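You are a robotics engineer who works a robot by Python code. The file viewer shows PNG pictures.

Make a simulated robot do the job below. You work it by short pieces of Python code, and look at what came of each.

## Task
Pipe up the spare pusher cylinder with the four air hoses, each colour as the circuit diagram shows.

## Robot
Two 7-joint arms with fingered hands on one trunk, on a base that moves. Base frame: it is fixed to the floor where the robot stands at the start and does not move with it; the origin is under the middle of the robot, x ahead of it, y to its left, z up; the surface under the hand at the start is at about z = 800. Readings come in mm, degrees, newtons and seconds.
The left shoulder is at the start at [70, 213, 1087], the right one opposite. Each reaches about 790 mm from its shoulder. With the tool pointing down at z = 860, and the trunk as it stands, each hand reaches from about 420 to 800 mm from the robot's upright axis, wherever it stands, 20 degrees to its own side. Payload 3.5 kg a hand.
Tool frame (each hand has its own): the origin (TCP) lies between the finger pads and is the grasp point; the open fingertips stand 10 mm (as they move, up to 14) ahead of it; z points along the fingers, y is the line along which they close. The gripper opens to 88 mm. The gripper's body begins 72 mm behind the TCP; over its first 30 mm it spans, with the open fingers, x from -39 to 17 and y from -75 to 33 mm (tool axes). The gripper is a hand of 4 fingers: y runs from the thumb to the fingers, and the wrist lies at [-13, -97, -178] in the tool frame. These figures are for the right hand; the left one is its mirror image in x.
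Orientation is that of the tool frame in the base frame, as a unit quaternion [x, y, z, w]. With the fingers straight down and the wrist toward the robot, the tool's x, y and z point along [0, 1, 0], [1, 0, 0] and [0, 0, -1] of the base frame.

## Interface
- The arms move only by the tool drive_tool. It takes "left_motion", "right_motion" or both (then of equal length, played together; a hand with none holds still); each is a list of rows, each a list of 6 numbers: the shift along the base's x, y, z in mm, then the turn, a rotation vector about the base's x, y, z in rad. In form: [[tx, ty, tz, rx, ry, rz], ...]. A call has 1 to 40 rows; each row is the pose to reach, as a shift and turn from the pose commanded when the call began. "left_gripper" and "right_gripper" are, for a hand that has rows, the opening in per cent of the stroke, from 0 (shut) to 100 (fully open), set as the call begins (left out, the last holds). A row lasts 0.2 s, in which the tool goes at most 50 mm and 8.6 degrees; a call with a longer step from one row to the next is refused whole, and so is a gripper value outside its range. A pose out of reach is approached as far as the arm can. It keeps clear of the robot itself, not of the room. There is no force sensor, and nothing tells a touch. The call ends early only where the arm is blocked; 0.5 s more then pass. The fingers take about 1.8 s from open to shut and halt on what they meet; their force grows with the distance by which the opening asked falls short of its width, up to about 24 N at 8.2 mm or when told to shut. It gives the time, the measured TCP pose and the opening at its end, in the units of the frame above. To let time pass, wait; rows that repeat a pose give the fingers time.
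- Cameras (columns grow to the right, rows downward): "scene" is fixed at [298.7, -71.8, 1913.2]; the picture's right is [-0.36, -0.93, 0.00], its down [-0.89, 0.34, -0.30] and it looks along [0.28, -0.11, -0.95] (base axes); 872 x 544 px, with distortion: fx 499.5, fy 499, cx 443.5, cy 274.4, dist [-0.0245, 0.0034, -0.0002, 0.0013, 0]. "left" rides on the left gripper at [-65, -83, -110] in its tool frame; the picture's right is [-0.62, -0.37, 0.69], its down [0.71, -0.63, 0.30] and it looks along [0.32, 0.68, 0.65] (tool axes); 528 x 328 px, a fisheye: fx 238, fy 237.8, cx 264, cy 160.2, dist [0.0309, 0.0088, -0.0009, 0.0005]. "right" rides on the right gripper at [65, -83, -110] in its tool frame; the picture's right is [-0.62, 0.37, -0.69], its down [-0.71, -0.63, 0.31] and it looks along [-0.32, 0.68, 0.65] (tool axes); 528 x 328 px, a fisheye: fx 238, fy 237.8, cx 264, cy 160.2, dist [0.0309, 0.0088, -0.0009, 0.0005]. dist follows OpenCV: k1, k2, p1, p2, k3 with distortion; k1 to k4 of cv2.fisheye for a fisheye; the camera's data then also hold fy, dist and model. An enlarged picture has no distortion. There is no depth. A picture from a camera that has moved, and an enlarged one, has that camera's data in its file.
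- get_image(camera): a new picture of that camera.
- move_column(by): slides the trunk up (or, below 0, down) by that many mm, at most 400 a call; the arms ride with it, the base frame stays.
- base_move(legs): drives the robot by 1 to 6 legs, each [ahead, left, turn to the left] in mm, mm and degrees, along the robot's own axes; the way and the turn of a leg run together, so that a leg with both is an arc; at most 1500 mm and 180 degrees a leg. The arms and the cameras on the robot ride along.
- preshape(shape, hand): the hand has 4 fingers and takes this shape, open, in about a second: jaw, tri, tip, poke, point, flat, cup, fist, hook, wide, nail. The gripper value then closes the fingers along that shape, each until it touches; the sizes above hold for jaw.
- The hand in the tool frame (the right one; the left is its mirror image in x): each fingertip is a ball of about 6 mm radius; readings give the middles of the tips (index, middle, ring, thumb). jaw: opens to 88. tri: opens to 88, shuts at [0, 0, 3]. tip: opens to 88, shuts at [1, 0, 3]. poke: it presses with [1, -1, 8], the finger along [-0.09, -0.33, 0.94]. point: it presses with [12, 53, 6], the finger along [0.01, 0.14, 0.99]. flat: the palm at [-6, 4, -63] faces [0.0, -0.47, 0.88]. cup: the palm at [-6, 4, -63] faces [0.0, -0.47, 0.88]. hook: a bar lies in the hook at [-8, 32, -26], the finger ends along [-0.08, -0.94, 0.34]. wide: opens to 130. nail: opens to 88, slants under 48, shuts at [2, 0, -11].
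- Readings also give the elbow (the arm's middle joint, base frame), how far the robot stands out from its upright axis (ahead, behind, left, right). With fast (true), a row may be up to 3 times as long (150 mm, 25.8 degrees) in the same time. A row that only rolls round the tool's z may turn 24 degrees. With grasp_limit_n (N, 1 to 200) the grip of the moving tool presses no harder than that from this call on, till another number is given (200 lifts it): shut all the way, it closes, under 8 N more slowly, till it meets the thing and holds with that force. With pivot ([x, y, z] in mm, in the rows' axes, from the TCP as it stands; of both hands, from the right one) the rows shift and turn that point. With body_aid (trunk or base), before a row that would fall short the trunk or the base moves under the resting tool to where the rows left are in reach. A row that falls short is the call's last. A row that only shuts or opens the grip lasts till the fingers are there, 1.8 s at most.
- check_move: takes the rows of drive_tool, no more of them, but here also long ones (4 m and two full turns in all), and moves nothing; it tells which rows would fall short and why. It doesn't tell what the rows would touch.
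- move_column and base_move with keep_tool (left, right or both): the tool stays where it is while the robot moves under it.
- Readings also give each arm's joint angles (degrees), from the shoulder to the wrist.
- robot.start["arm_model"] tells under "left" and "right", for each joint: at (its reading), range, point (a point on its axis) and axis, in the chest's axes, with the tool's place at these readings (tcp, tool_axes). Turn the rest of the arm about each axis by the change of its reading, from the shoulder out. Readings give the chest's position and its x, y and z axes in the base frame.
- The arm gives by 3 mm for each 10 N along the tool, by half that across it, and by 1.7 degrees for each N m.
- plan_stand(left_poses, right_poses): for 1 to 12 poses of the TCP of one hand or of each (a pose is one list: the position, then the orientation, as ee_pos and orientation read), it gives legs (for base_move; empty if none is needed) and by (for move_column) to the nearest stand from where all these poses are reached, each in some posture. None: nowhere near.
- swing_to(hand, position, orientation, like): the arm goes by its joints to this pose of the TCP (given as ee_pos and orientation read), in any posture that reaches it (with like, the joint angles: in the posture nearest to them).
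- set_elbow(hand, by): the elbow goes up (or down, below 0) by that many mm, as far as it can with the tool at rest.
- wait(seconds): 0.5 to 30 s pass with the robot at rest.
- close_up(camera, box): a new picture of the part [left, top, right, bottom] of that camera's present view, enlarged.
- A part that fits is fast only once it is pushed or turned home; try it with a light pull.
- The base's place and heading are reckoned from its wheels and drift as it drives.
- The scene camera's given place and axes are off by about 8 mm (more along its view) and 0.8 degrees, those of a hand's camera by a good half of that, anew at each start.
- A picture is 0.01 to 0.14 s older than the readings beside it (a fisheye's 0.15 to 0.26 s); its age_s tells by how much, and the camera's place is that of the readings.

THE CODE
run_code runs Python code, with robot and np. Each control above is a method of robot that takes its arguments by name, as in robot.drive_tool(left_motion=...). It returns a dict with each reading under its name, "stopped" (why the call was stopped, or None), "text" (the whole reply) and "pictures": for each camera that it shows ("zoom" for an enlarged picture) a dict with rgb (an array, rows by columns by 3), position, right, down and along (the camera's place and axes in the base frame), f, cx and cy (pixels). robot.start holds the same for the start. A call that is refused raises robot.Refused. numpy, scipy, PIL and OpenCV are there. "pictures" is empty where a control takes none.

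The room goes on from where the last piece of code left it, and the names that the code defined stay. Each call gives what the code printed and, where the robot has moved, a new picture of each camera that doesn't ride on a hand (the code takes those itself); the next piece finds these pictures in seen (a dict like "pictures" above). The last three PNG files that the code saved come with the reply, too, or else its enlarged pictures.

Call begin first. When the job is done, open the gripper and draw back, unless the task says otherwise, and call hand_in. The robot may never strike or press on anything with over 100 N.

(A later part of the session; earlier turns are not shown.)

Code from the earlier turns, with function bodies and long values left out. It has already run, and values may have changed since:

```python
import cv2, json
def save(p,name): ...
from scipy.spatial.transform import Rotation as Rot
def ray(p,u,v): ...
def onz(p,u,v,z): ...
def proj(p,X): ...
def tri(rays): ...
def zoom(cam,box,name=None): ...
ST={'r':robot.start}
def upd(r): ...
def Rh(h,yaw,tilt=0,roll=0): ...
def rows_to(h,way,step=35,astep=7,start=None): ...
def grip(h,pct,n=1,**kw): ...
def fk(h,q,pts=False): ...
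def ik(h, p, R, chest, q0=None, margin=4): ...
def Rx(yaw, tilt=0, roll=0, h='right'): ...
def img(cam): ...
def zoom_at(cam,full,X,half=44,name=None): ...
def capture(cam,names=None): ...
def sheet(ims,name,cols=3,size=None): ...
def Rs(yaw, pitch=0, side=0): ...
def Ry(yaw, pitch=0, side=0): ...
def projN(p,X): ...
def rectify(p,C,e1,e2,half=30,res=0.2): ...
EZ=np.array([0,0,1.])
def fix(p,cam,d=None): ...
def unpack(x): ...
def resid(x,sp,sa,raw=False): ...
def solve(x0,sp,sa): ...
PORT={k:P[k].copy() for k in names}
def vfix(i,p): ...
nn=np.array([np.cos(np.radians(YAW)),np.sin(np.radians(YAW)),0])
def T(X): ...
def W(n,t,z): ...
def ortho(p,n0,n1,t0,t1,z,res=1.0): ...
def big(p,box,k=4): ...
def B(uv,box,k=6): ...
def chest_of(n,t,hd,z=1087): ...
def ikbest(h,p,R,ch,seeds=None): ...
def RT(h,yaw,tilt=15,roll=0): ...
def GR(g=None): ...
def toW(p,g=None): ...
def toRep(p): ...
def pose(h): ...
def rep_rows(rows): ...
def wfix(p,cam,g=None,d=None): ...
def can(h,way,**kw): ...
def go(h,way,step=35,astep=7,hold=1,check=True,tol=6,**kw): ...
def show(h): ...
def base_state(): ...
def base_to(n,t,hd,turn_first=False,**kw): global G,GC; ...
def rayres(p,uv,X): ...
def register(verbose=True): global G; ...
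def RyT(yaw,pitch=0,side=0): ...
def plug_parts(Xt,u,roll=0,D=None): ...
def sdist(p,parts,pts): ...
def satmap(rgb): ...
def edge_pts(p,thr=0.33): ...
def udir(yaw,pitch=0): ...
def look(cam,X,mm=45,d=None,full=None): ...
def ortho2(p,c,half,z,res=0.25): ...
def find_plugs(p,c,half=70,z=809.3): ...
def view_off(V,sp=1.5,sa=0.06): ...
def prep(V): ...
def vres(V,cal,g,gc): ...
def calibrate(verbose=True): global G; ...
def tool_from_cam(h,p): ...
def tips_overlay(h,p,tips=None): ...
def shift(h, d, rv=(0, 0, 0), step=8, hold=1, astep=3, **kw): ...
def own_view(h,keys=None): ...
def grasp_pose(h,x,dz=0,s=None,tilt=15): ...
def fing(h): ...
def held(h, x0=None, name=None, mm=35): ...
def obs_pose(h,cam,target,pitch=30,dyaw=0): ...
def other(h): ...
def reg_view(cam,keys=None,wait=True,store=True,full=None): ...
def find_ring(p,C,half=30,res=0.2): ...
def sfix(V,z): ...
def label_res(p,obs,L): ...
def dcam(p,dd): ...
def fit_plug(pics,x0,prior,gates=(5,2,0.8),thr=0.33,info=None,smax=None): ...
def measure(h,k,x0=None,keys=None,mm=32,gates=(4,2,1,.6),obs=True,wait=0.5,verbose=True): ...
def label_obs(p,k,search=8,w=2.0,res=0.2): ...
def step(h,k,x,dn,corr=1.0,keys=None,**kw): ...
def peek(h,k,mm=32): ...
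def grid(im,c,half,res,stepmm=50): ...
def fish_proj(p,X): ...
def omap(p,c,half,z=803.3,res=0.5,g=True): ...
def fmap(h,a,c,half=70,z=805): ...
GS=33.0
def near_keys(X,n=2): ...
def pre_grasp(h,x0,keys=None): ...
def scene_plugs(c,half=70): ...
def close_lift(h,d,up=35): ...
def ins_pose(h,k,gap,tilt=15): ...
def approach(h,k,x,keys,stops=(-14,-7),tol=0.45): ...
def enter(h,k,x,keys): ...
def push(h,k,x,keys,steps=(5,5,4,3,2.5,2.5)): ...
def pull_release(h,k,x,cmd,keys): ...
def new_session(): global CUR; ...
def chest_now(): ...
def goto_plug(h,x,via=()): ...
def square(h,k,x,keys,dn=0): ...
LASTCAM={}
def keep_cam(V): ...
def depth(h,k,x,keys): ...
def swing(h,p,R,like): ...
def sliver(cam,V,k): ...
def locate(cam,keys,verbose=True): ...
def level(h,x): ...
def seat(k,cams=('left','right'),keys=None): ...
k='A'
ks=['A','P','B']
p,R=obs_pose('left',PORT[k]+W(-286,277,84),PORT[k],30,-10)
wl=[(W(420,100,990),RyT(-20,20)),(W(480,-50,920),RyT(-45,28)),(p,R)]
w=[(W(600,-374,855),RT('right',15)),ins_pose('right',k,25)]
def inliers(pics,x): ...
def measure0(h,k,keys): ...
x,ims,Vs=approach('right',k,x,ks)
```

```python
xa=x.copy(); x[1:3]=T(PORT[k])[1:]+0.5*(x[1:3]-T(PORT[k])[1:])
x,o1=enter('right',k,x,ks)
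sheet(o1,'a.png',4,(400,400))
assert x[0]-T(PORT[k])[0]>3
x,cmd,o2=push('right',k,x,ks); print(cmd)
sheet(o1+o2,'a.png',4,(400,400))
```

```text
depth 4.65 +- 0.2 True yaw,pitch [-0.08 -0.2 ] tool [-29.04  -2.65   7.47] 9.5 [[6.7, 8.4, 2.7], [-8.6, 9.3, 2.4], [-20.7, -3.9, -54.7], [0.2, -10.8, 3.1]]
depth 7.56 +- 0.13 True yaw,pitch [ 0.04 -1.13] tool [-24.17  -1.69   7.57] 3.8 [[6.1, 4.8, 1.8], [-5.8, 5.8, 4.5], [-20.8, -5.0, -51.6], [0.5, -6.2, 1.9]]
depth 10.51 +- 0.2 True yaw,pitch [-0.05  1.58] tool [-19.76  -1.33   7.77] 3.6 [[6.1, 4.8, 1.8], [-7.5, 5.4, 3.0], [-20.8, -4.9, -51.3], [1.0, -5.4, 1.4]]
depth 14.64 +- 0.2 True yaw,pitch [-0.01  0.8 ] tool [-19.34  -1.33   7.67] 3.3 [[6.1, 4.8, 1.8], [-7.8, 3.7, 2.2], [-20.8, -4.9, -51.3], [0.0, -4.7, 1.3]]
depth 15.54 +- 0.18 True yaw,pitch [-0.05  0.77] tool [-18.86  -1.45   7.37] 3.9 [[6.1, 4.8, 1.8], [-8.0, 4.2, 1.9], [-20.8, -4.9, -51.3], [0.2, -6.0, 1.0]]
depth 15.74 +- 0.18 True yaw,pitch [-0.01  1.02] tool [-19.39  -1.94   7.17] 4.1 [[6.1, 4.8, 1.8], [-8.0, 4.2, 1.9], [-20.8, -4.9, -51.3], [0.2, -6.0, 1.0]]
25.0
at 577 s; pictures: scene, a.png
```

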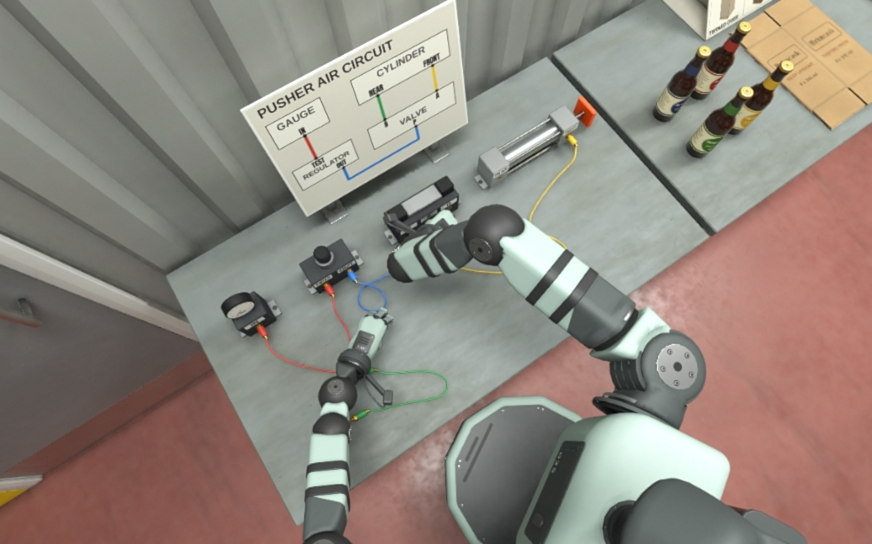

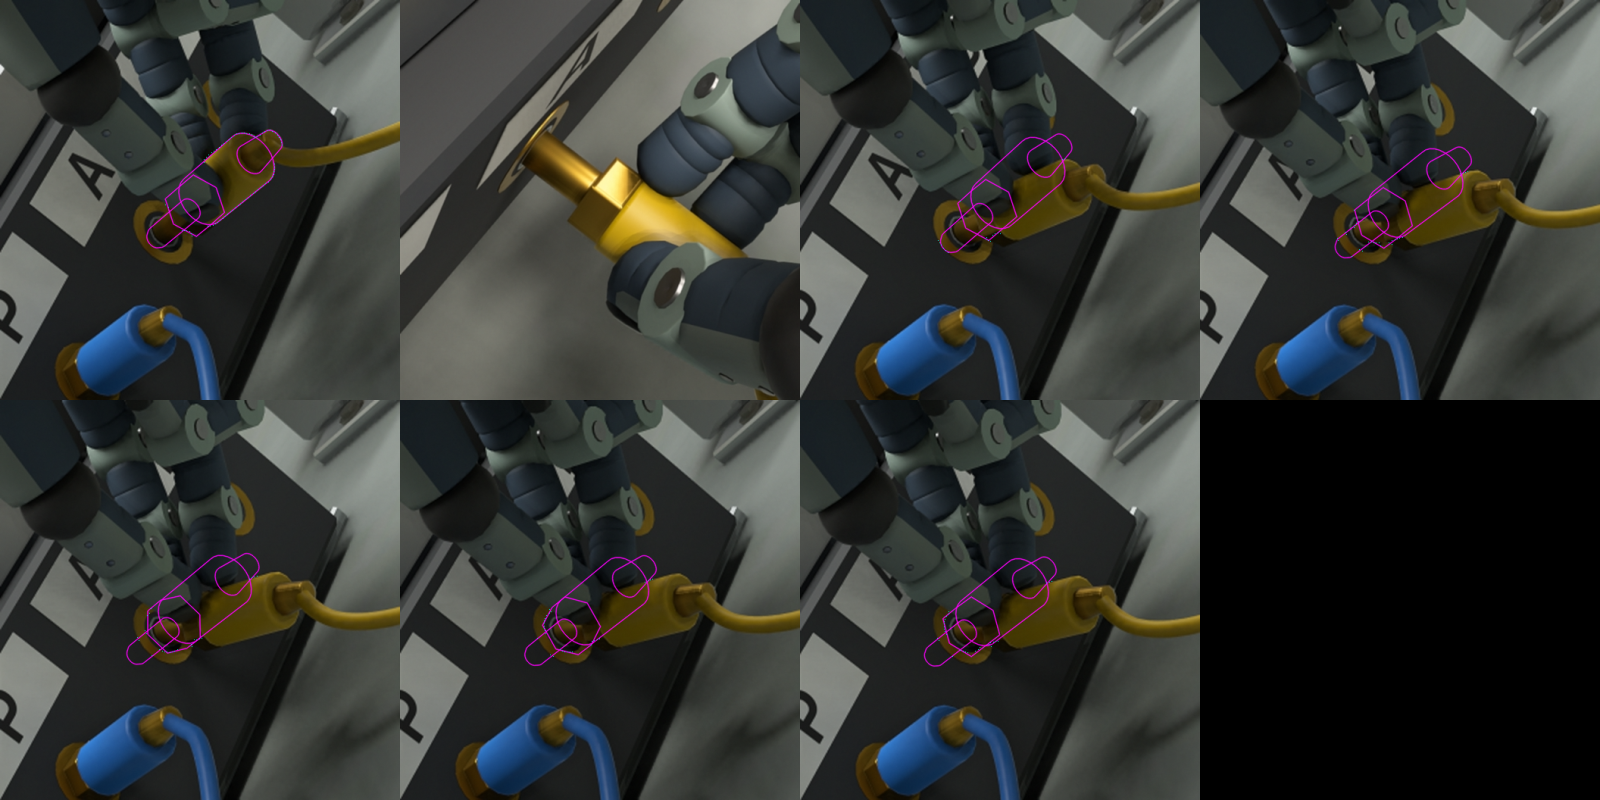

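```python
Vr=locate('right',['A','B']); Vl=locate('left',['A','P'])
pr=look('right',PORT[k]-15*nn,35,Vr['d'],Vr['full']); pl=look('left',PORT[k]-15*nn,35,Vl['d'],Vl['full'])
y,sd,ims=fit_plug([pr,pl],np.r_[T(PORT[k])+[4,0,1],0,16,0],np.array([3,1.5,1.5,8,8,60]),gates=(3,2,1,.6)); print(y[:3]-T(PORT[k]),y[3:],inliers([pr,pl],y))
P,R=tool_from_cam('right',pr); print(T(P)-T(PORT[k]))
for f in ST['r']['right_fingertips']: print(T(P+R.apply(f))-T(PORT[k]))
sheet([cv2.resize(i,None,fx=1.4,fy=1.4) for i in (pr['rgb'],pl['rgb'],ims[0],ims[1])],'a.png',2)
```

```text
right rings ['A', 'B'] labels [] off [ 0.94 -0.44  0.79] chi 1.3
  left rings [] labels [('A', 11), ('P', 24)] off [-0.9  -0.38 -0.08] chi 5.2
[ 3.9  -0.29  1.13] [-5.64 18.65 -0.79] [255, 207]
[-18.35  -1.36   6.84]
[-11.59  -5.52   7.54]
[-24.6   -6.26   2.12]
[-57.32   0.38  46.41]
[-18.37   4.65   5.9 ]
at 577 s; pictures: a.png
```

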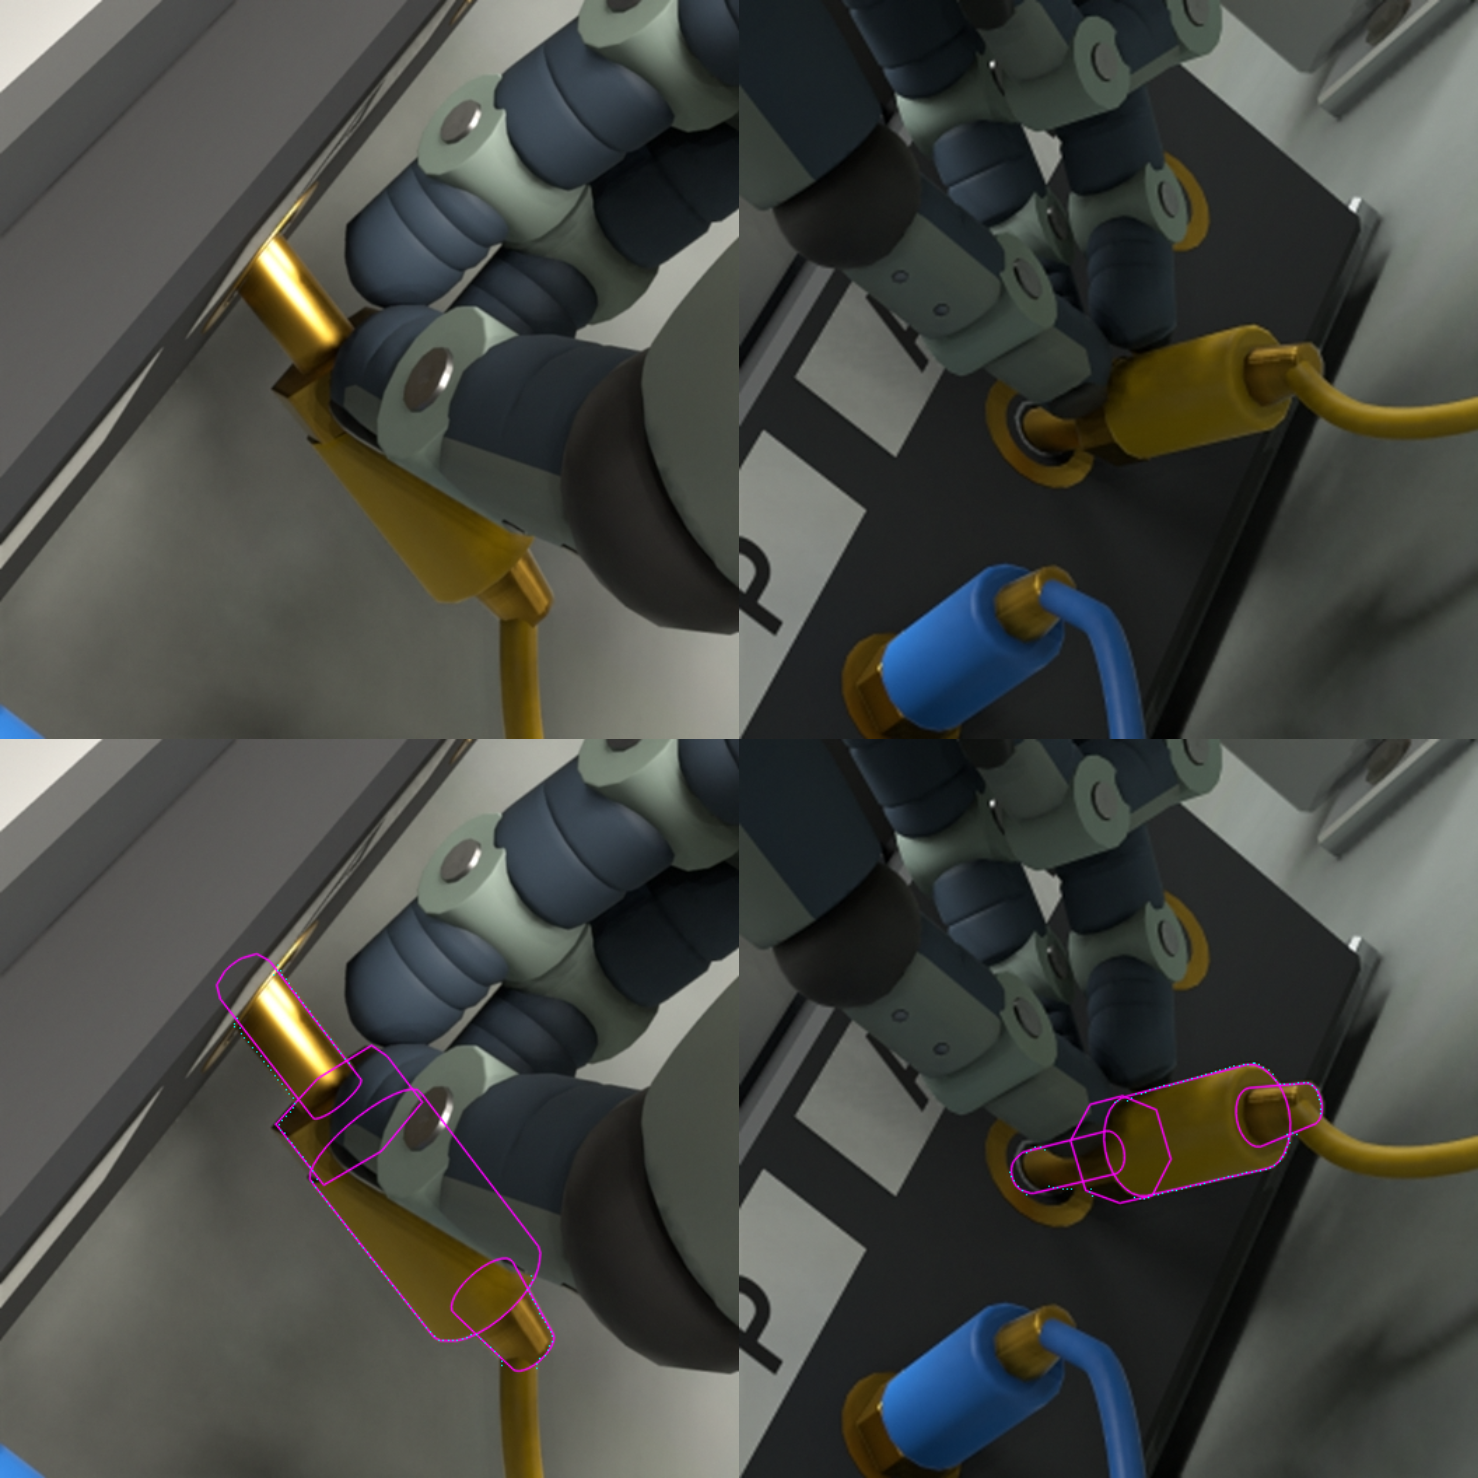

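```python
def tilted(y,keysr=('A','B'),keysl=('A','P')):
    upd(robot.wait(seconds=0.5))
    Vr=locate('right',list(keysr)); Vl=locate('left',list(keysl))
    pr=look('right',PORT[k]-20*nn,35,Vr['d'],Vr['full']); pl=look('left',PORT[k]-20*nn,35,Vl['d'],Vl['full'])
    y,sd,ims=fit_plug([pr,pl],y,np.array([3,1.5,1.5,8,8,60]),gates=(3,2,1,.6)); print(y[:3]-T(PORT[k]),y[3:],inliers([pr,pl],y))
    P,R=tool_from_cam('right',pr); print('tool',T(P)-T(PORT[k])); fing('right')
    return y,ims,P,R
shift('right',[-7,0,0],step=2); y,i1,P,R=tilted(y)
shift('right',[-2,0,5],step=1.5); y,i2,P,R=tilted(y)
sheet(i1+i2,'a.png',2)
```

```text
right rings ['A', 'B'] labels [('A', 18)] off [ 0.68 -0.36  0.85] chi 3.1
  left rings [] labels [('A', 11), ('P', 24)] off [-0.8   0.06 -0.69] chi 7.9
[ 3.73 -0.23  1.14] [-6.22 17.83 -0.13] [259, 211]
tool [-18.96  -0.94   7.5 ]
578.6 3.6 [[6.1, 4.8, 1.8], [-8.0, 4.2, 1.9], [-20.8, -4.9, -51.3], [0.2, -6.0, 1.0]]
  right rings ['A', 'B'] labels [] off [ 0.85 -0.92 -0.6 ] chi 2.1
  left rings [] labels [('A', 12), ('P', 24)] off [-0.89  0.39  0.49] chi 5.6
[1.96 0.41 0.33] [-2.78 15.57 -6.81] [256, 78]
tool [-17.6   -0.87  12.06]
580.6 0.3 [[7.0, 4.2, 4.1], [-6.9, 4.3, 3.5], [-20.9, -6.3, -47.5], [-0.3, -5.0, 2.4]]
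at 581 s; pictures: scene, a.png
```

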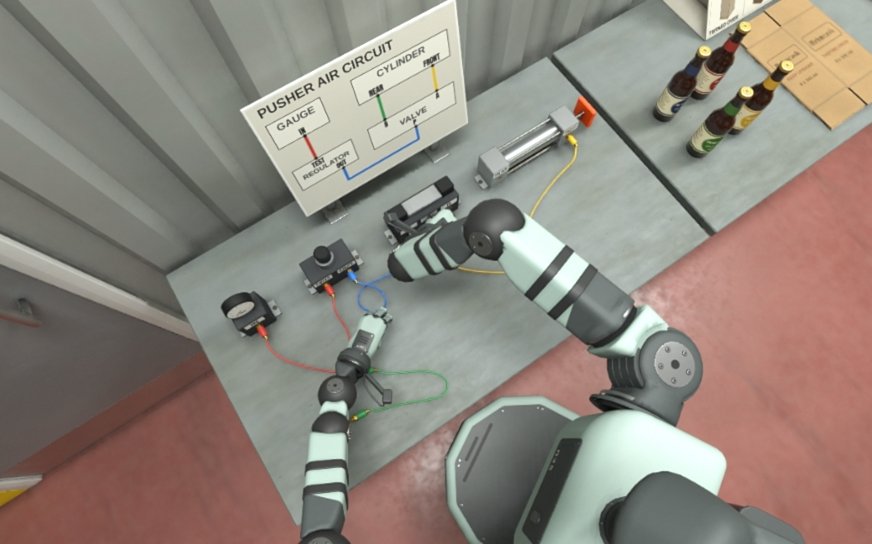

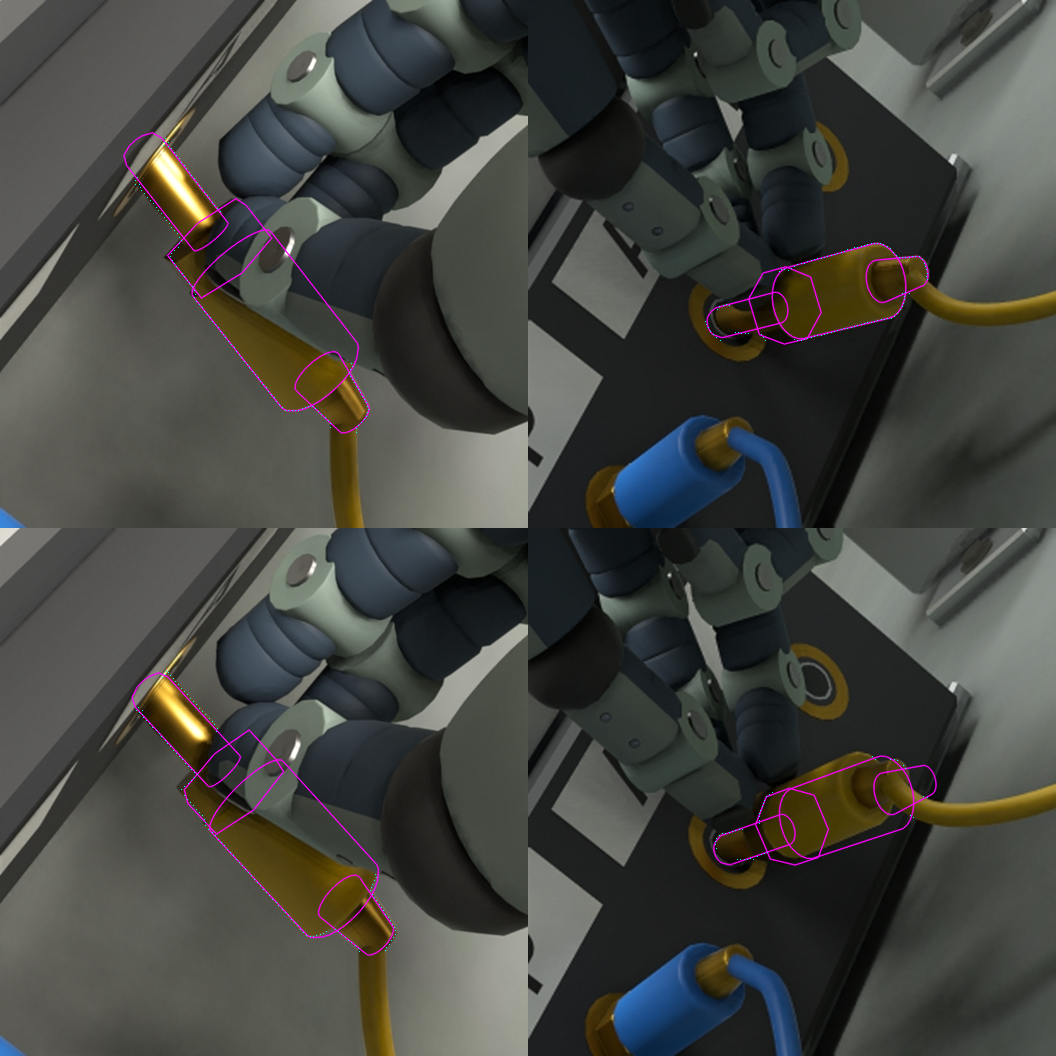

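```python
import inspect
show('right');show('left')
```

```text
right T [ 678.04 -374.56  853.24] yaw 6.0 tilt 23.3 roll 0.6 open 0.3 q [101.8, 16.0, 23.3, 78.3, 65.8, 1.2, 91.3] elb [ 470. -358. 1235.] None
left T [ 539.5  -159.7   871.24] yaw -144.2 tilt -0.1 roll 29.8 open 4.7 q [79.9, 10.1, 57.3, 70.3, -12.0, -17.5, -96.4] elb [ 224.  102. 1139.] None
at 581 s; pictures: none, as the robot has not moved
```

```python
shift('right',[-1,0,5],step=2); upd(robot.wait(seconds=0.5)); fing('right')
k='A'
a=look('left',PORT[k]-25*nn,50); b=look('right',PORT[k]-25*nn,50)
sheet([a['rgb'],b['rgb']],'s.png',2)
```

```text
582.4 0.3 [[7.7, 1.5, 3.1], [-8.5, -2.6, 2.0], [-21.2, -3.4, -54.1], [-0.2, 0.9, 1.6]]
at 582 s; pictures: scene, s.png
```

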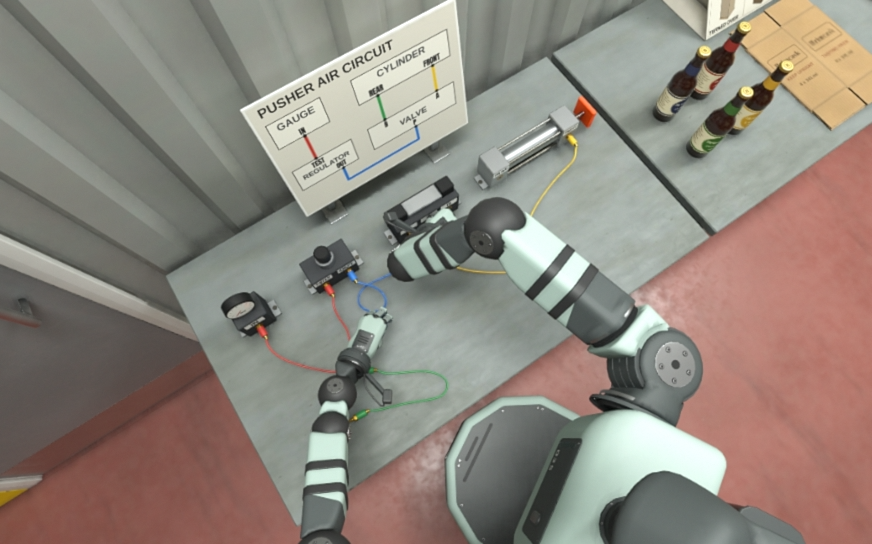

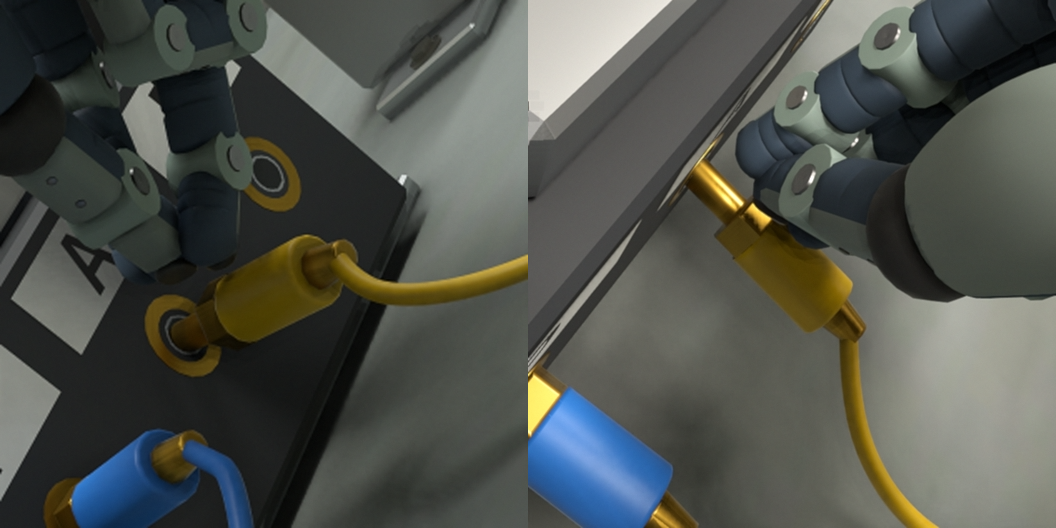

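```python
shift('right',[-6,0,6],step=3); grip('right',30,n=2)
upd(robot.wait(seconds=0.5))
Vr=locate('right',['A','B']); Vl=locate('left',['A','P','B'])
pr=look('right',PORT[k]-20*nn,35,Vr['d'],Vr['full']); pl=look('left',PORT[k]-20*nn,35,Vl['d'],Vl['full'])
res=[]
for dp in (2,5):
  for yw in (-6,0,6):
    for pt in (5,12,18):
        y0=np.r_[T(PORT[k])+[dp,0,0],yw,pt,0]
        y_,sd,ims=fit_plug([pr,pl],y0,np.array([4,1.5,1.5,8,8,60]),gates=(3,2,1,.6)); n_=inliers([pr,pl],y_)
        res.append((sum(n_),y_,ims,n_))
res.sort(key=lambda r:-r[0])
for r_ in res[:6]: print(r_[3],r_[1][:3]-T(PORT[k]),r_[1][3:])
y=res[0][1]; sheet(res[0][2],'s.png',2); show('right')
```

```text
right rings ['A', 'B'] labels [('A', 24), ('B', 21)] off [0.02 0.22 1.09] chi 12.9
  left rings [] labels [('A', 12), ('P', 24)] off [-0.72  0.18  0.44] chi 5.9
[197, 186] [ 3.32 -0.04  0.39] [-5.45  7.78 -0.32]
[197, 186] [ 3.32 -0.03  0.4 ] [-5.42  7.8  -0.21]
[197, 186] [ 3.32 -0.02  0.4 ] [-5.42  7.8  -0.21]
[198, 185] [ 3.32 -0.12  0.34] [-5.55  7.71 -2.97]
[198, 185] [ 3.32 -0.12  0.34] [-5.55  7.72 -2.97]
[169, 185] [ 1.58 -0.11  0.27] [-7.99  6.86  5.32]
right T [ 673.05 -374.36  863.64] yaw 6.0 tilt 23.3 roll 0.6 open 26.2 q [104.0, 16.5, 23.8, 81.7, 67.0, 1.6, 92.5] elb [ 469. -363. 1248.] None
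at 585 s; pictures: scene, s.png
```

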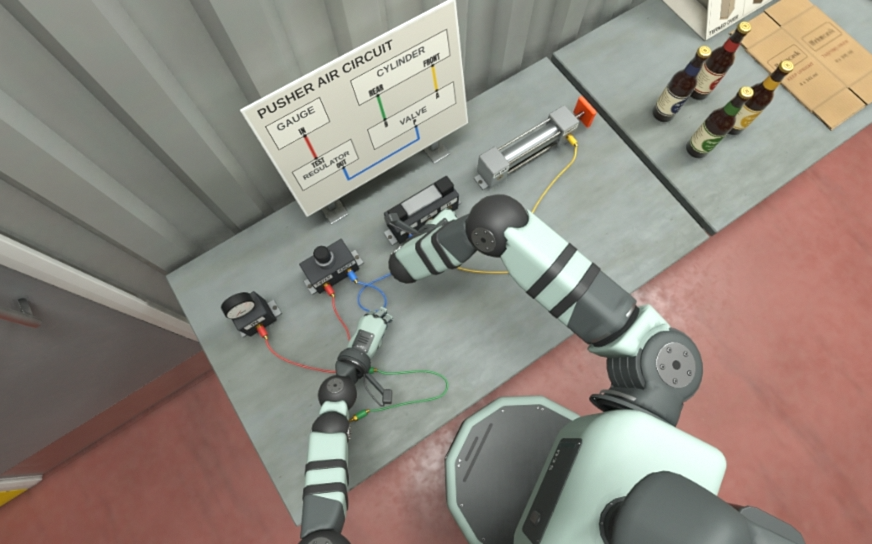

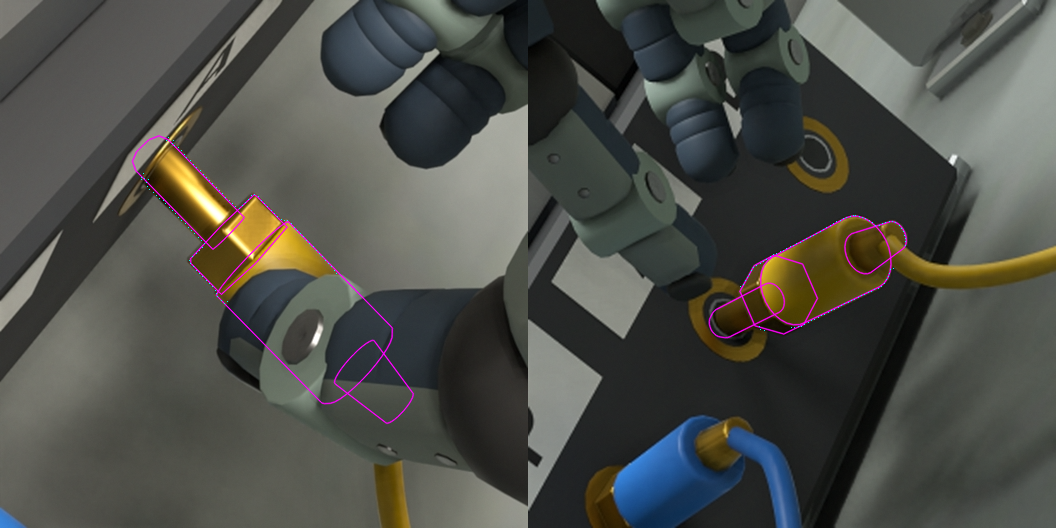

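```python
P,R=tool_from_cam('right',pr); print(T(P)-T(PORT[k]), T(pose('right')[0])-T(PORT[k])); fing('right')
```

```text
[-23.87  -0.36  22.53] [-23.1   -0.71  22.47]
585.1 26.2 [[7.5, 19.3, 2.5], [-8.8, 19.6, 3.7], [-21.1, -5.9, -46.9], [-0.1, -20.1, 2.1]]
at 585 s; pictures: none, as the robot has not moved
```

```python
def air_pose(h,y,up=1.0,rel=11,s=33):
    u=udir(y[3],y[4]); l=np.cross(EZ,u); l/=np.linalg.norm(l); w=np.cross(u,l)
    return W(*y[:3])-s*u+up*w, RT(h,y[3],y[4]+rel)
p,Rg=air_pose('right',y)
P,R=tool_from_cam('right',pr)
d=T(p-P)+[0,0,16]; rv=(Rg*R.inv()).as_rotvec(); print(d,np.degrees(T(rv)))
shift('right',d,rv,step=4,astep=3)
y,ims,P,R=tilted(y,keysl=('A','P','B'))
p,Rg=air_pose('right',y); d=T(p-P); rv=(Rg*R.inv()).as_rotvec(); print(d,np.degrees(T(rv)))
sheet(ims,'s.png',2)
```

```text
[-5.49  3.44 -9.62] [  0.49   4.55 -11.27]
  right rings [] labels [] off [0. 0. 0.] chi 0.0
  left rings [] labels [('A', 13), ('P', 24)] off [-0.64  0.09  0.41] chi 6.4
[2.15 1.28 0.79] [-5.79  7.63  2.9 ] [245, 190]
tool [-30.28   3.92  13.39]
587.2 26.2 [[7.5, 19.3, 2.5], [-8.8, 19.6, 3.7], [-21.1, -5.9, -46.9], [-0.1, -20.1, 2.1]]
[ -0.24   0.67 -15.99] [-0.25  0.18  0.11]
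at 587 s; pictures: scene, s.png
```

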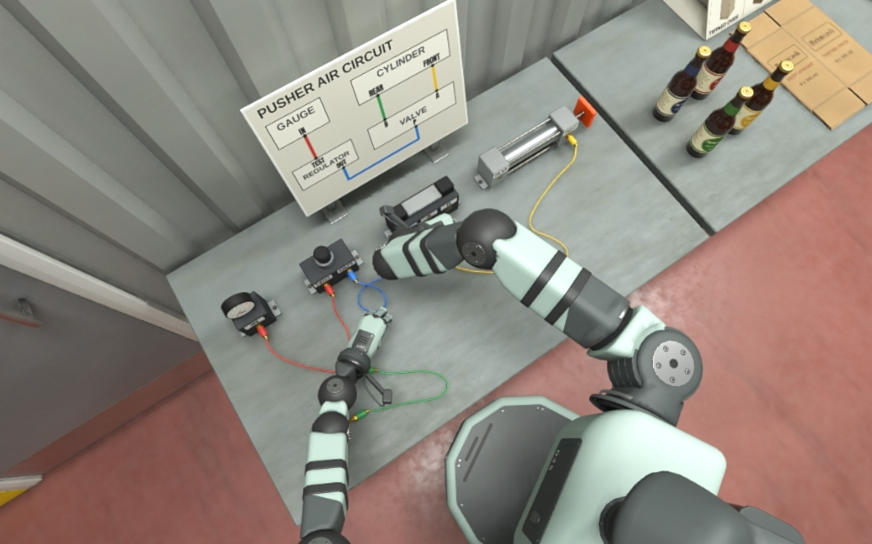

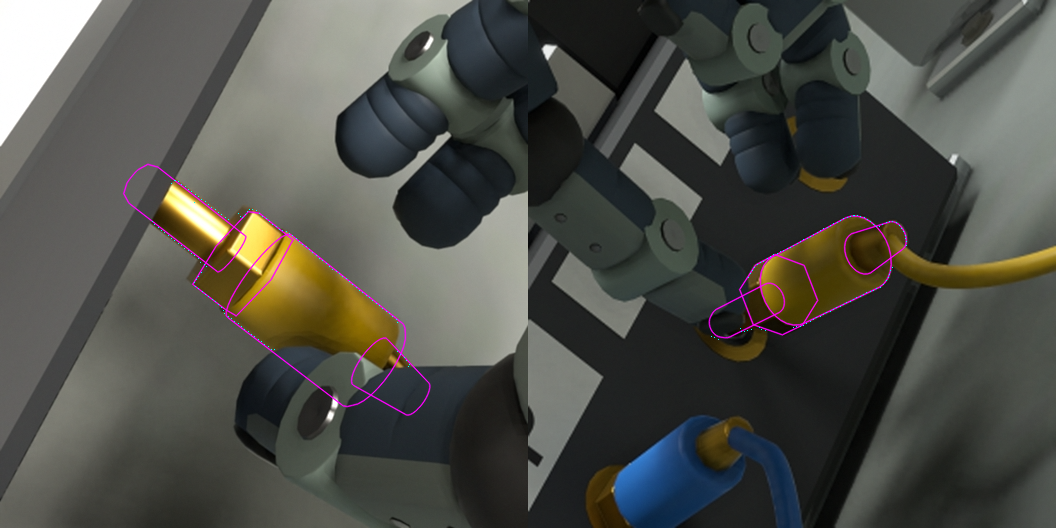

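```python
shift('right',[-0.1,0.4,-16],step=4); upd(robot.wait(seconds=0.5))
print('tool',T(pose('right')[0])-T(PORT[k]))
a0=look('left',PORT[k]-20*nn,35)['rgb']; b0=tips_overlay('right',look('right',PORT[k]-20*nn,35))
grip('right',0,n=2,grasp_limit_n=7); upd(robot.wait(seconds=0.5)); fing('right')
y,ims,P,R=tilted(y,keysl=('A','P','B'))
print('in hand',R.inv().apply(W(*y[:3])-P))
sheet([b0,a0]+ims,'s.png',2)
```

```text
tool [-29.47   2.3   -2.23]
591.3 8.7 [[7.4, 10.0, 3.6], [-6.9, 9.8, 2.7], [-21.0, -5.3, -53.9], [0.3, -11.6, 2.0]]
  right rings [] labels [] off [0. 0. 0.] chi 0.0
  left rings [] labels [('P', 24)] off [-0.96  0.45  0.41] chi 2.9
[2.13 4.43 2.77] [ -4.03  11.03 -16.91] [198, 135]
tool [-30.49   4.64  -3.3 ]
591.8 8.7 [[7.4, 10.0, 3.6], [-6.9, 9.8, 2.7], [-20.3, -3.3, -55.5], [0.3, -11.6, 2.0]]
in hand [32.68 -3.14  4.75]
at 592 s; pictures: scene, s.png
```

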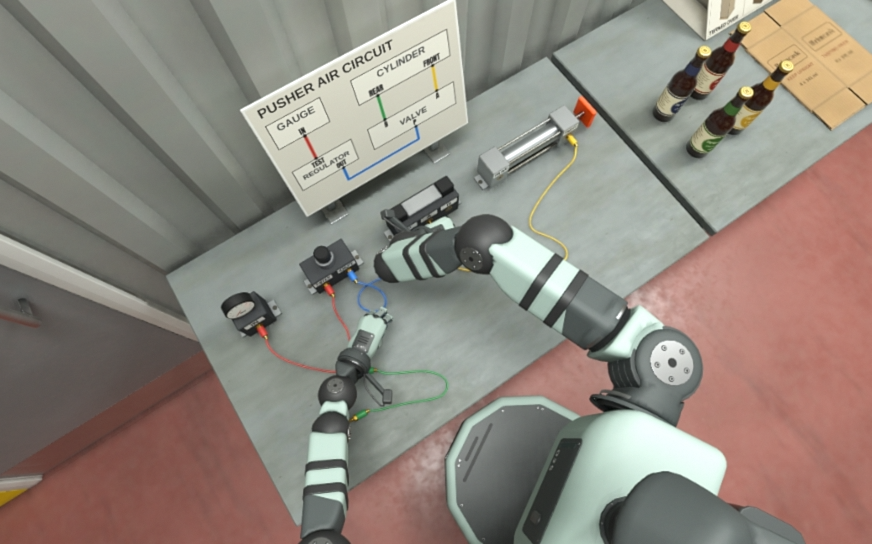

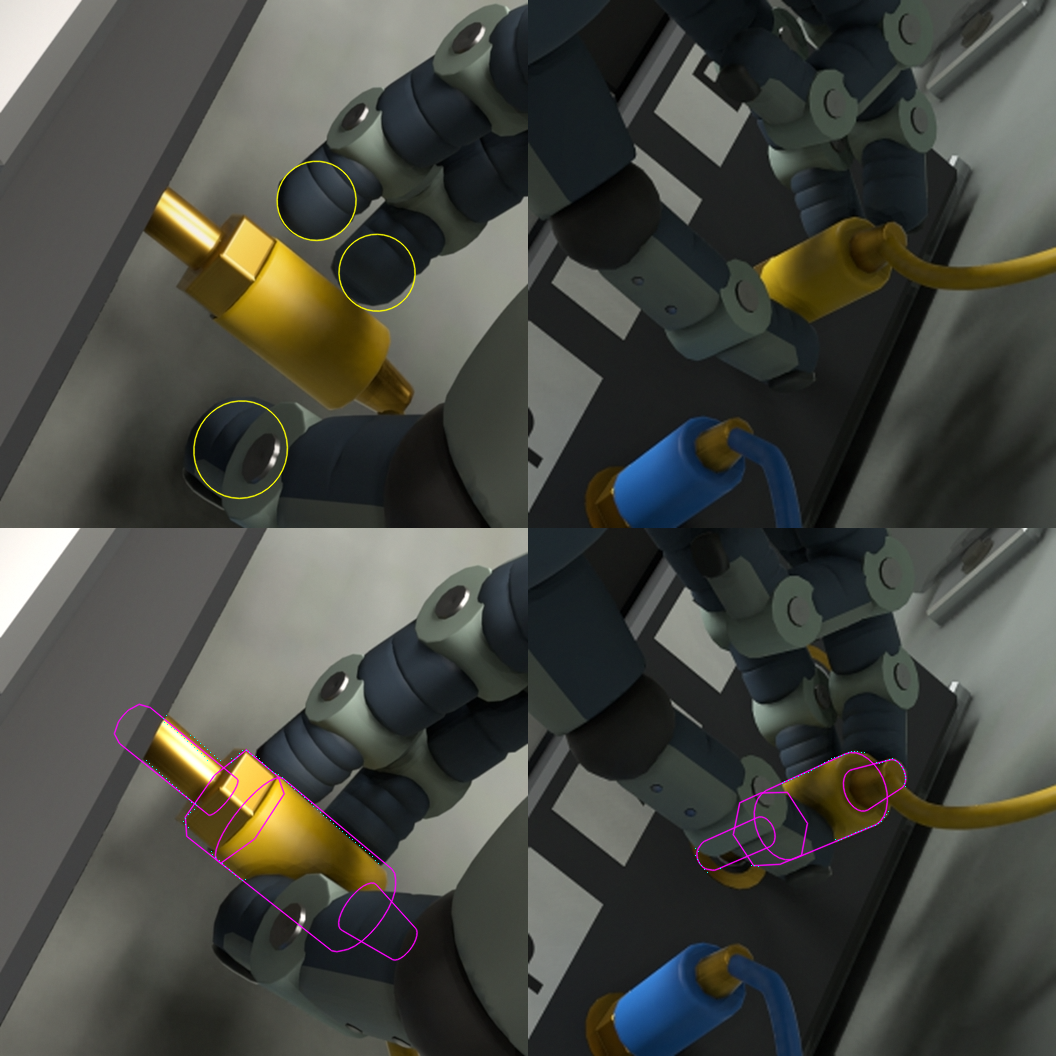

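```python
keep_cam(Vl)   # the well-registered observer view (it has not moved)
def tied(h,k,y,keys,verbose=True):
    # plug pose with the tip on the port's axis; own camera free, observer fixed
    o=other(h); V=locate(o,keys,False); po=look(o,PORT[k]-20*nn,35,V['d'],V['full'])
    good=bool(V['obs']) or sum(len(l[2]) for l in V['lab'])>=36
    if not good:
        for a in ('position','right','down','along'): po[a]=LASTCAM[o][a]
    Vh=locate(h,[k],False); ph=look(h,PORT[k]-20*nn,35,Vh['d'],Vh['full'])
    y0=np.r_[y[0],T(PORT[k])[1:]+[0,0.2],y[3:6]]
    x,sd,ims=fit_plug([ph,po],y0,np.array([3,.3,.3,5,5,60]),gates=(3,2,1,.6),info=Vh['info'])
    P,R=tool_from_cam(h,dcam(ph,x[6:]))
    print('tip-port',x[:3]-T(PORT[k]),'sd',sd[:5],'yaw,pitch',x[3:5],'good',good,'inl',inliers([dcam(ph,x[6:]),po],x),'tool',T(P)-T(PORT[k]),'in hand',R.inv().apply(W(*x[:3])-P),'open',ST['r'][h+'_opening'])
    return x[:6],ims,P,R
y,ims,P,R=tied('right',k,np.r_[T(PORT[k])+[3.3,0,0],-6,8,0],['A','P','B'])
sheet(ims,'s.png',2)
```

```text
tip-port [3.67 0.29 0.41] sd [0.3  0.27 0.16 0.26 0.28] yaw,pitch [-7.07  8.9 ] good False inl [200, 135] tool [-29.7    3.4   -2.59] in hand [32.68 -0.31  7.99] open 8.7
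at 592 s; pictures: s.png
```

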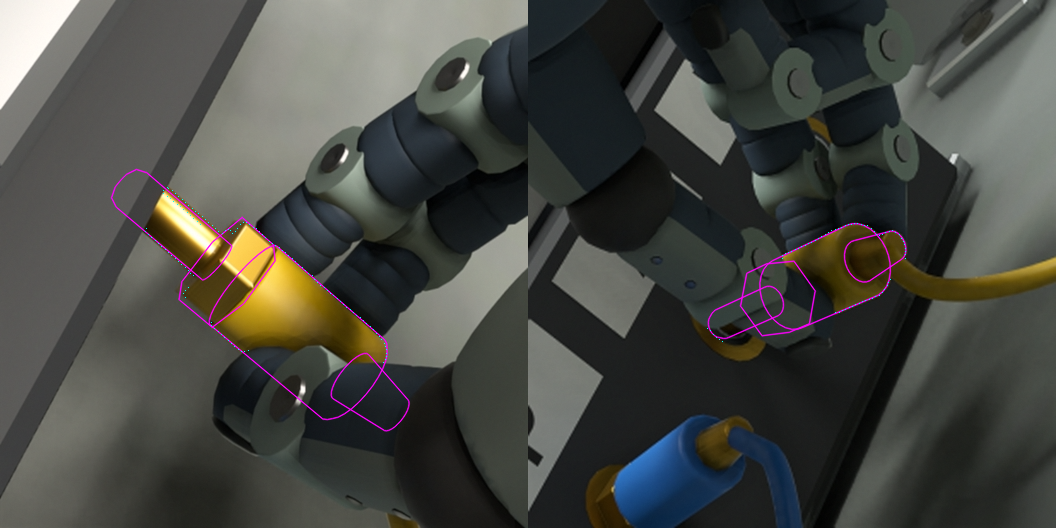

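```python
u=udir(y[3],y[4]); ax=np.cross(u,nn); rv=ax/np.linalg.norm(ax)*np.arcsin(np.linalg.norm(ax))
X=W(*y[:3]); d=T(Rot.from_rotvec(rv).apply(P-X)-(P-X))+[1.0,-0.2,-0.2]
rvt=T(rv); print(d,np.degrees(rvt)); rvt[1]*=0.8
shift('right',d,W(*rvt),step=1.5,astep=2.5,hold=1); upd(robot.wait(seconds=0.5))
y,ims,P,R=tied('right',k,np.r_[T(PORT[k])+[4.3,0,0],0,1,y[5]],['A','P','B']); show('right'); fing('right')
sheet(ims,'s.png',2)
```

```text
[ 0.81 -4.31  5.03] [0.   8.93 7.01]
tip-port [3.96 0.33 0.17] sd [0.3  0.26 0.12 0.26 0.18] yaw,pitch [-1.59 -0.95] good False inl [203, 161] tool [-29.4   -0.13   2.81] in hand [32.16  0.24  9.29] open 8.6
right T [ 668.17 -374.49  844.84] yaw 1.3 tilt 11.6 roll 0.4 open 8.6 q [98.7, 13.8, 22.9, 66.7, 67.8, -14.8, 80.5] elb [ 468. -349. 1219.] None
593.8 8.6 [[7.4, 10.0, 3.6], [-6.9, 9.8, 2.7], [-20.3, -3.3, -55.5], [0.3, -11.6, 2.0]]
at 594 s; pictures: scene, s.png
```

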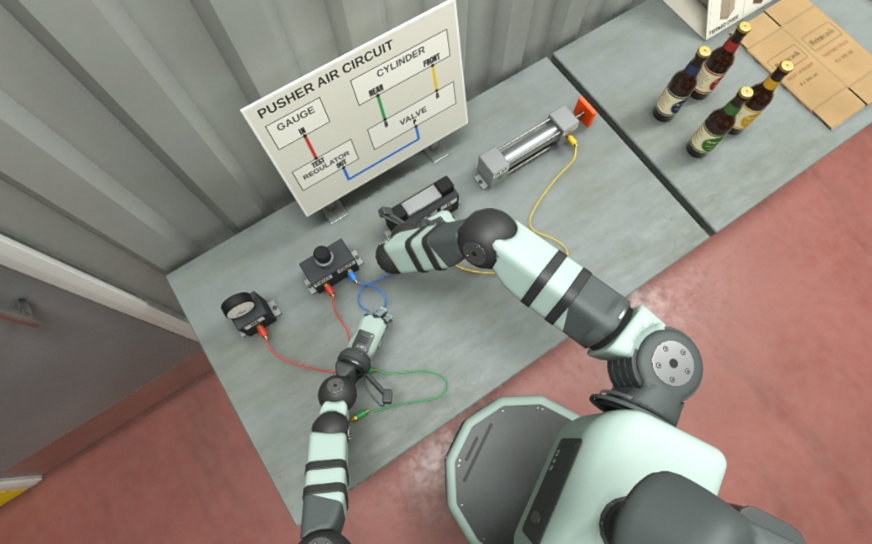

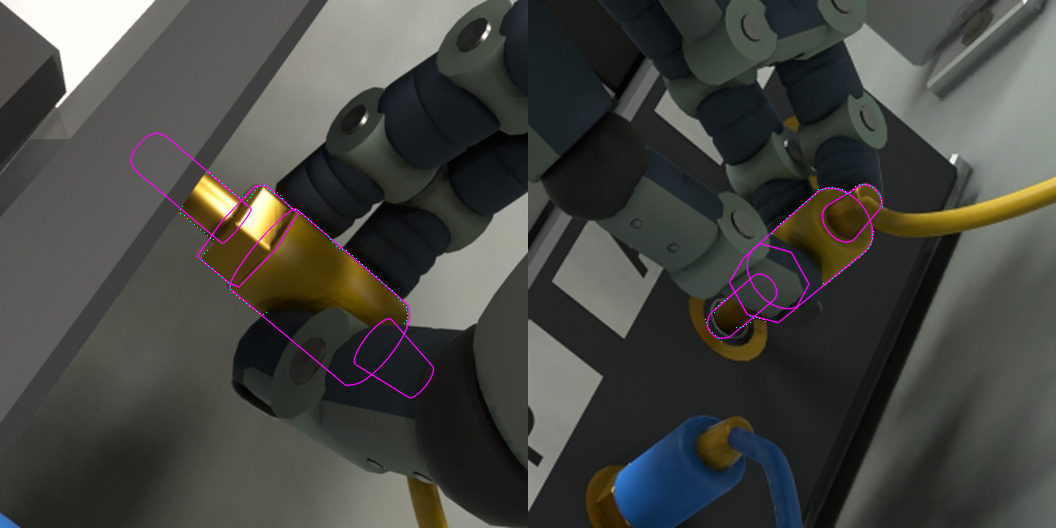

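```python
grip('right',0,n=1,grasp_limit_n=10)
out=[]; cmd=4.0
for i,dd in enumerate([[4,-0.7,-0.4],[5,0,0]]):
    shift('right',dd,step=1.7); cmd+=dd[0]; upd(robot.wait(seconds=0.5))
    y0=y.copy(); y0[0]+=dd[0]*0.6; y0[3:5]=0
    y,ims,P,R=tied('right',k,y0,['A','P','B']); out+=ims; fing('right')
    if ST['r']['right_opening']<5: break
print(cmd); sheet(out,'s.png',2)
```

```text
tip-port [5.97 0.4  0.02] sd [0.33 0.26 0.12 0.37 0.21] yaw,pitch [1.48 0.21] good False inl [182, 158] tool [-26.53  -1.42   2.53] in hand [31.37 -1.09  8.96] open 9.4
595.6 9.4 [[7.4, 10.0, 3.6], [-8.0, 10.1, 3.5], [-20.3, -3.3, -55.5], [-1.3, -12.7, 2.0]]
tip-port [9.17 0.38 0.06] sd [0.35 0.27 0.14 0.4  0.24] yaw,pitch [-0.09 -0.13] good True inl [123, 136] tool [-20.75  -1.63   1.27] in hand [29.13 -1.36  7.1 ] open 9.1
597.1 9.1 [[7.4, 10.0, 3.6], [-8.0, 10.1, 3.5], [-20.3, -3.3, -55.5], [-1.3, -12.7, 2.0]]
13.0
at 597 s; pictures: scene, s.png
```

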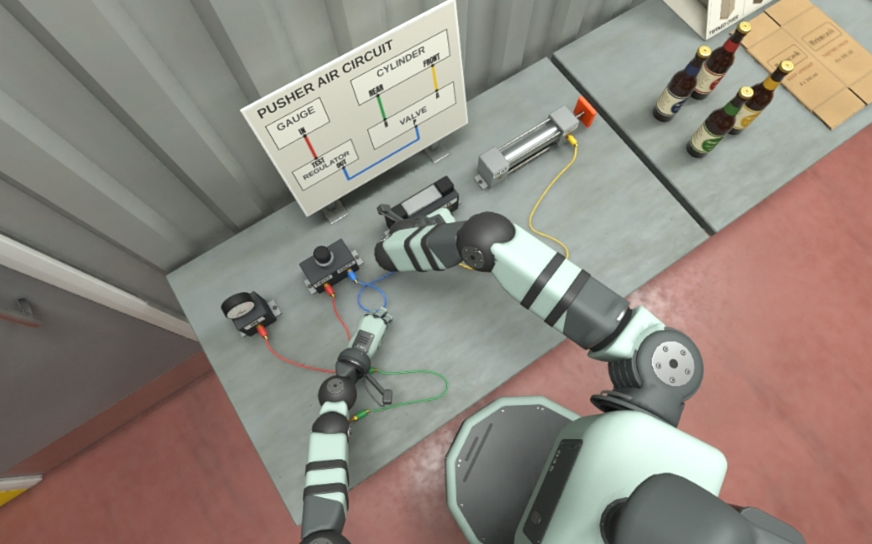

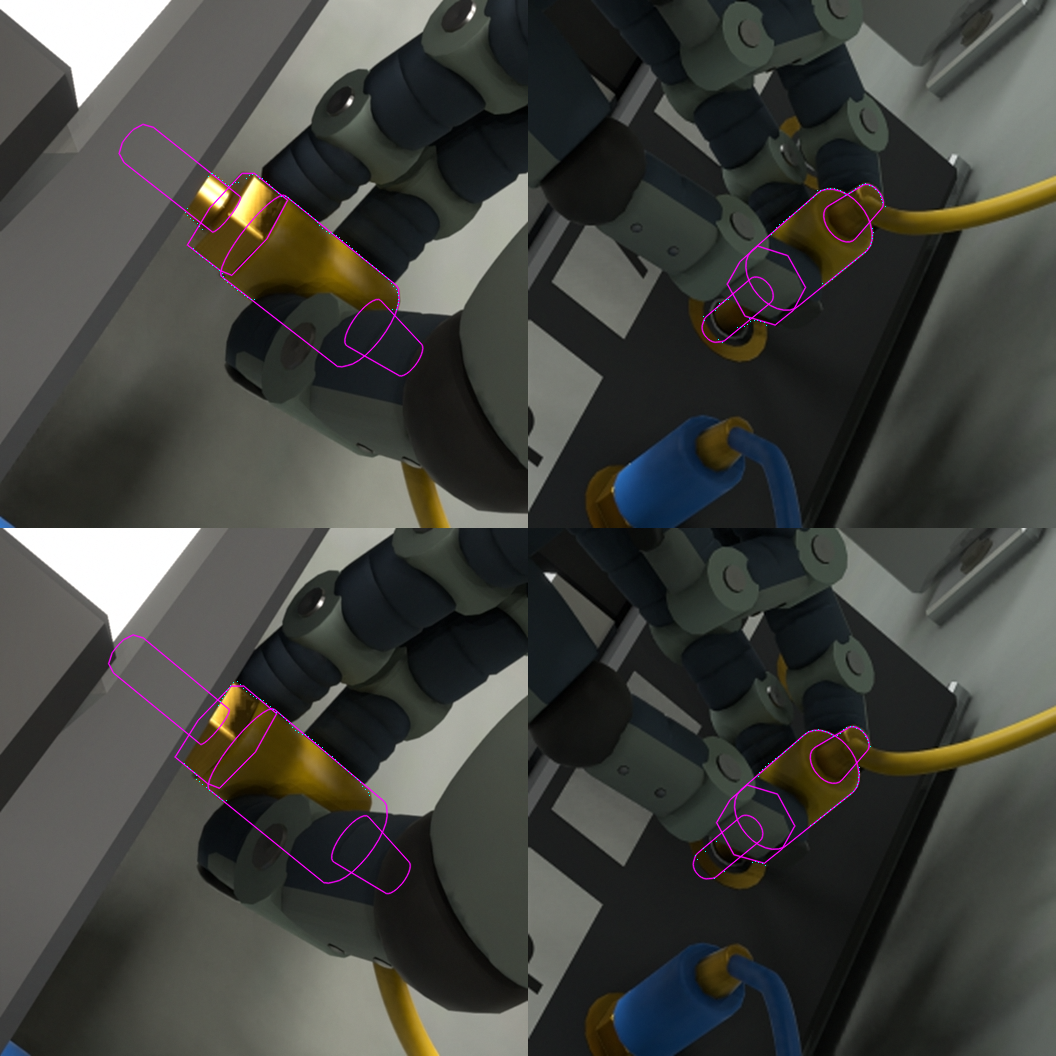

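```python
grip('right',0,n=1,grasp_limit_n=13); fing('right')
out=[]; x=y.copy(); prev=0
for dn in (4,3,2.5,2.5):
    if ST['r']['right_opening']<5: print('ABORT'); break
    shift('right',[dn,0,0],step=1.7); cmd+=dn; x=x.copy(); x[0]=min(x[0]+dn*0.6,T(PORT[k])[0]+15.7)
    upd(robot.wait(seconds=0.5)); x,p,im=depth('right',k,x,['A','P','B']); out.append(im); dp=x[0]-T(PORT[k])[0]
    if dp>15 and prev>15: break
    prev=dp
print(cmd); out.append(look('right',PORT[k]-15*nn,35)['rgb']); sheet(out,'s.png',3)
```

```text
597.5 8.4 [[7.3, 9.8, 4.4], [-8.0, 10.1, 3.5], [-20.3, -3.3, -55.5], [-1.3, -12.7, 2.0]]
depth 10.45 +- 0.2 True yaw,pitch [0.03 0.31] tool [-21.06  -3.28   1.67] 8.1 [[8.0, 8.6, 4.8], [-6.9, 10.1, 3.2], [-20.3, -3.3, -55.5], [-1.3, -12.7, 2.0]]
depth 11.06 +- 0.21 True yaw,pitch [-0.01  0.88] tool [-19.9   -3.15   2.27] 8.1 [[8.3, 9.0, 3.3], [-7.3, 8.4, 2.3], [-20.3, -3.3, -55.5], [-1.3, -12.7, 2.0]]
depth 15.55 +- 0.21 True yaw,pitch [-0.02  0.24] tool [-15.8   -2.     2.07] 8.0 [[8.3, 9.0, 3.3], [-7.3, 8.4, 2.3], [-20.3, -3.3, -55.5], [-0.1, -11.7, 1.6]]
depth 15.92 +- 0.22 True yaw,pitch [-0.19  0.08] tool [-14.61  -1.78   2.27] 7.9 [[6.8, 8.6, 3.8], [-7.3, 8.4, 2.3], [-20.3, -3.3, -55.5], [1.0, -12.3, 3.3]]
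25.0
at 603 s; pictures: scene, s.png
```

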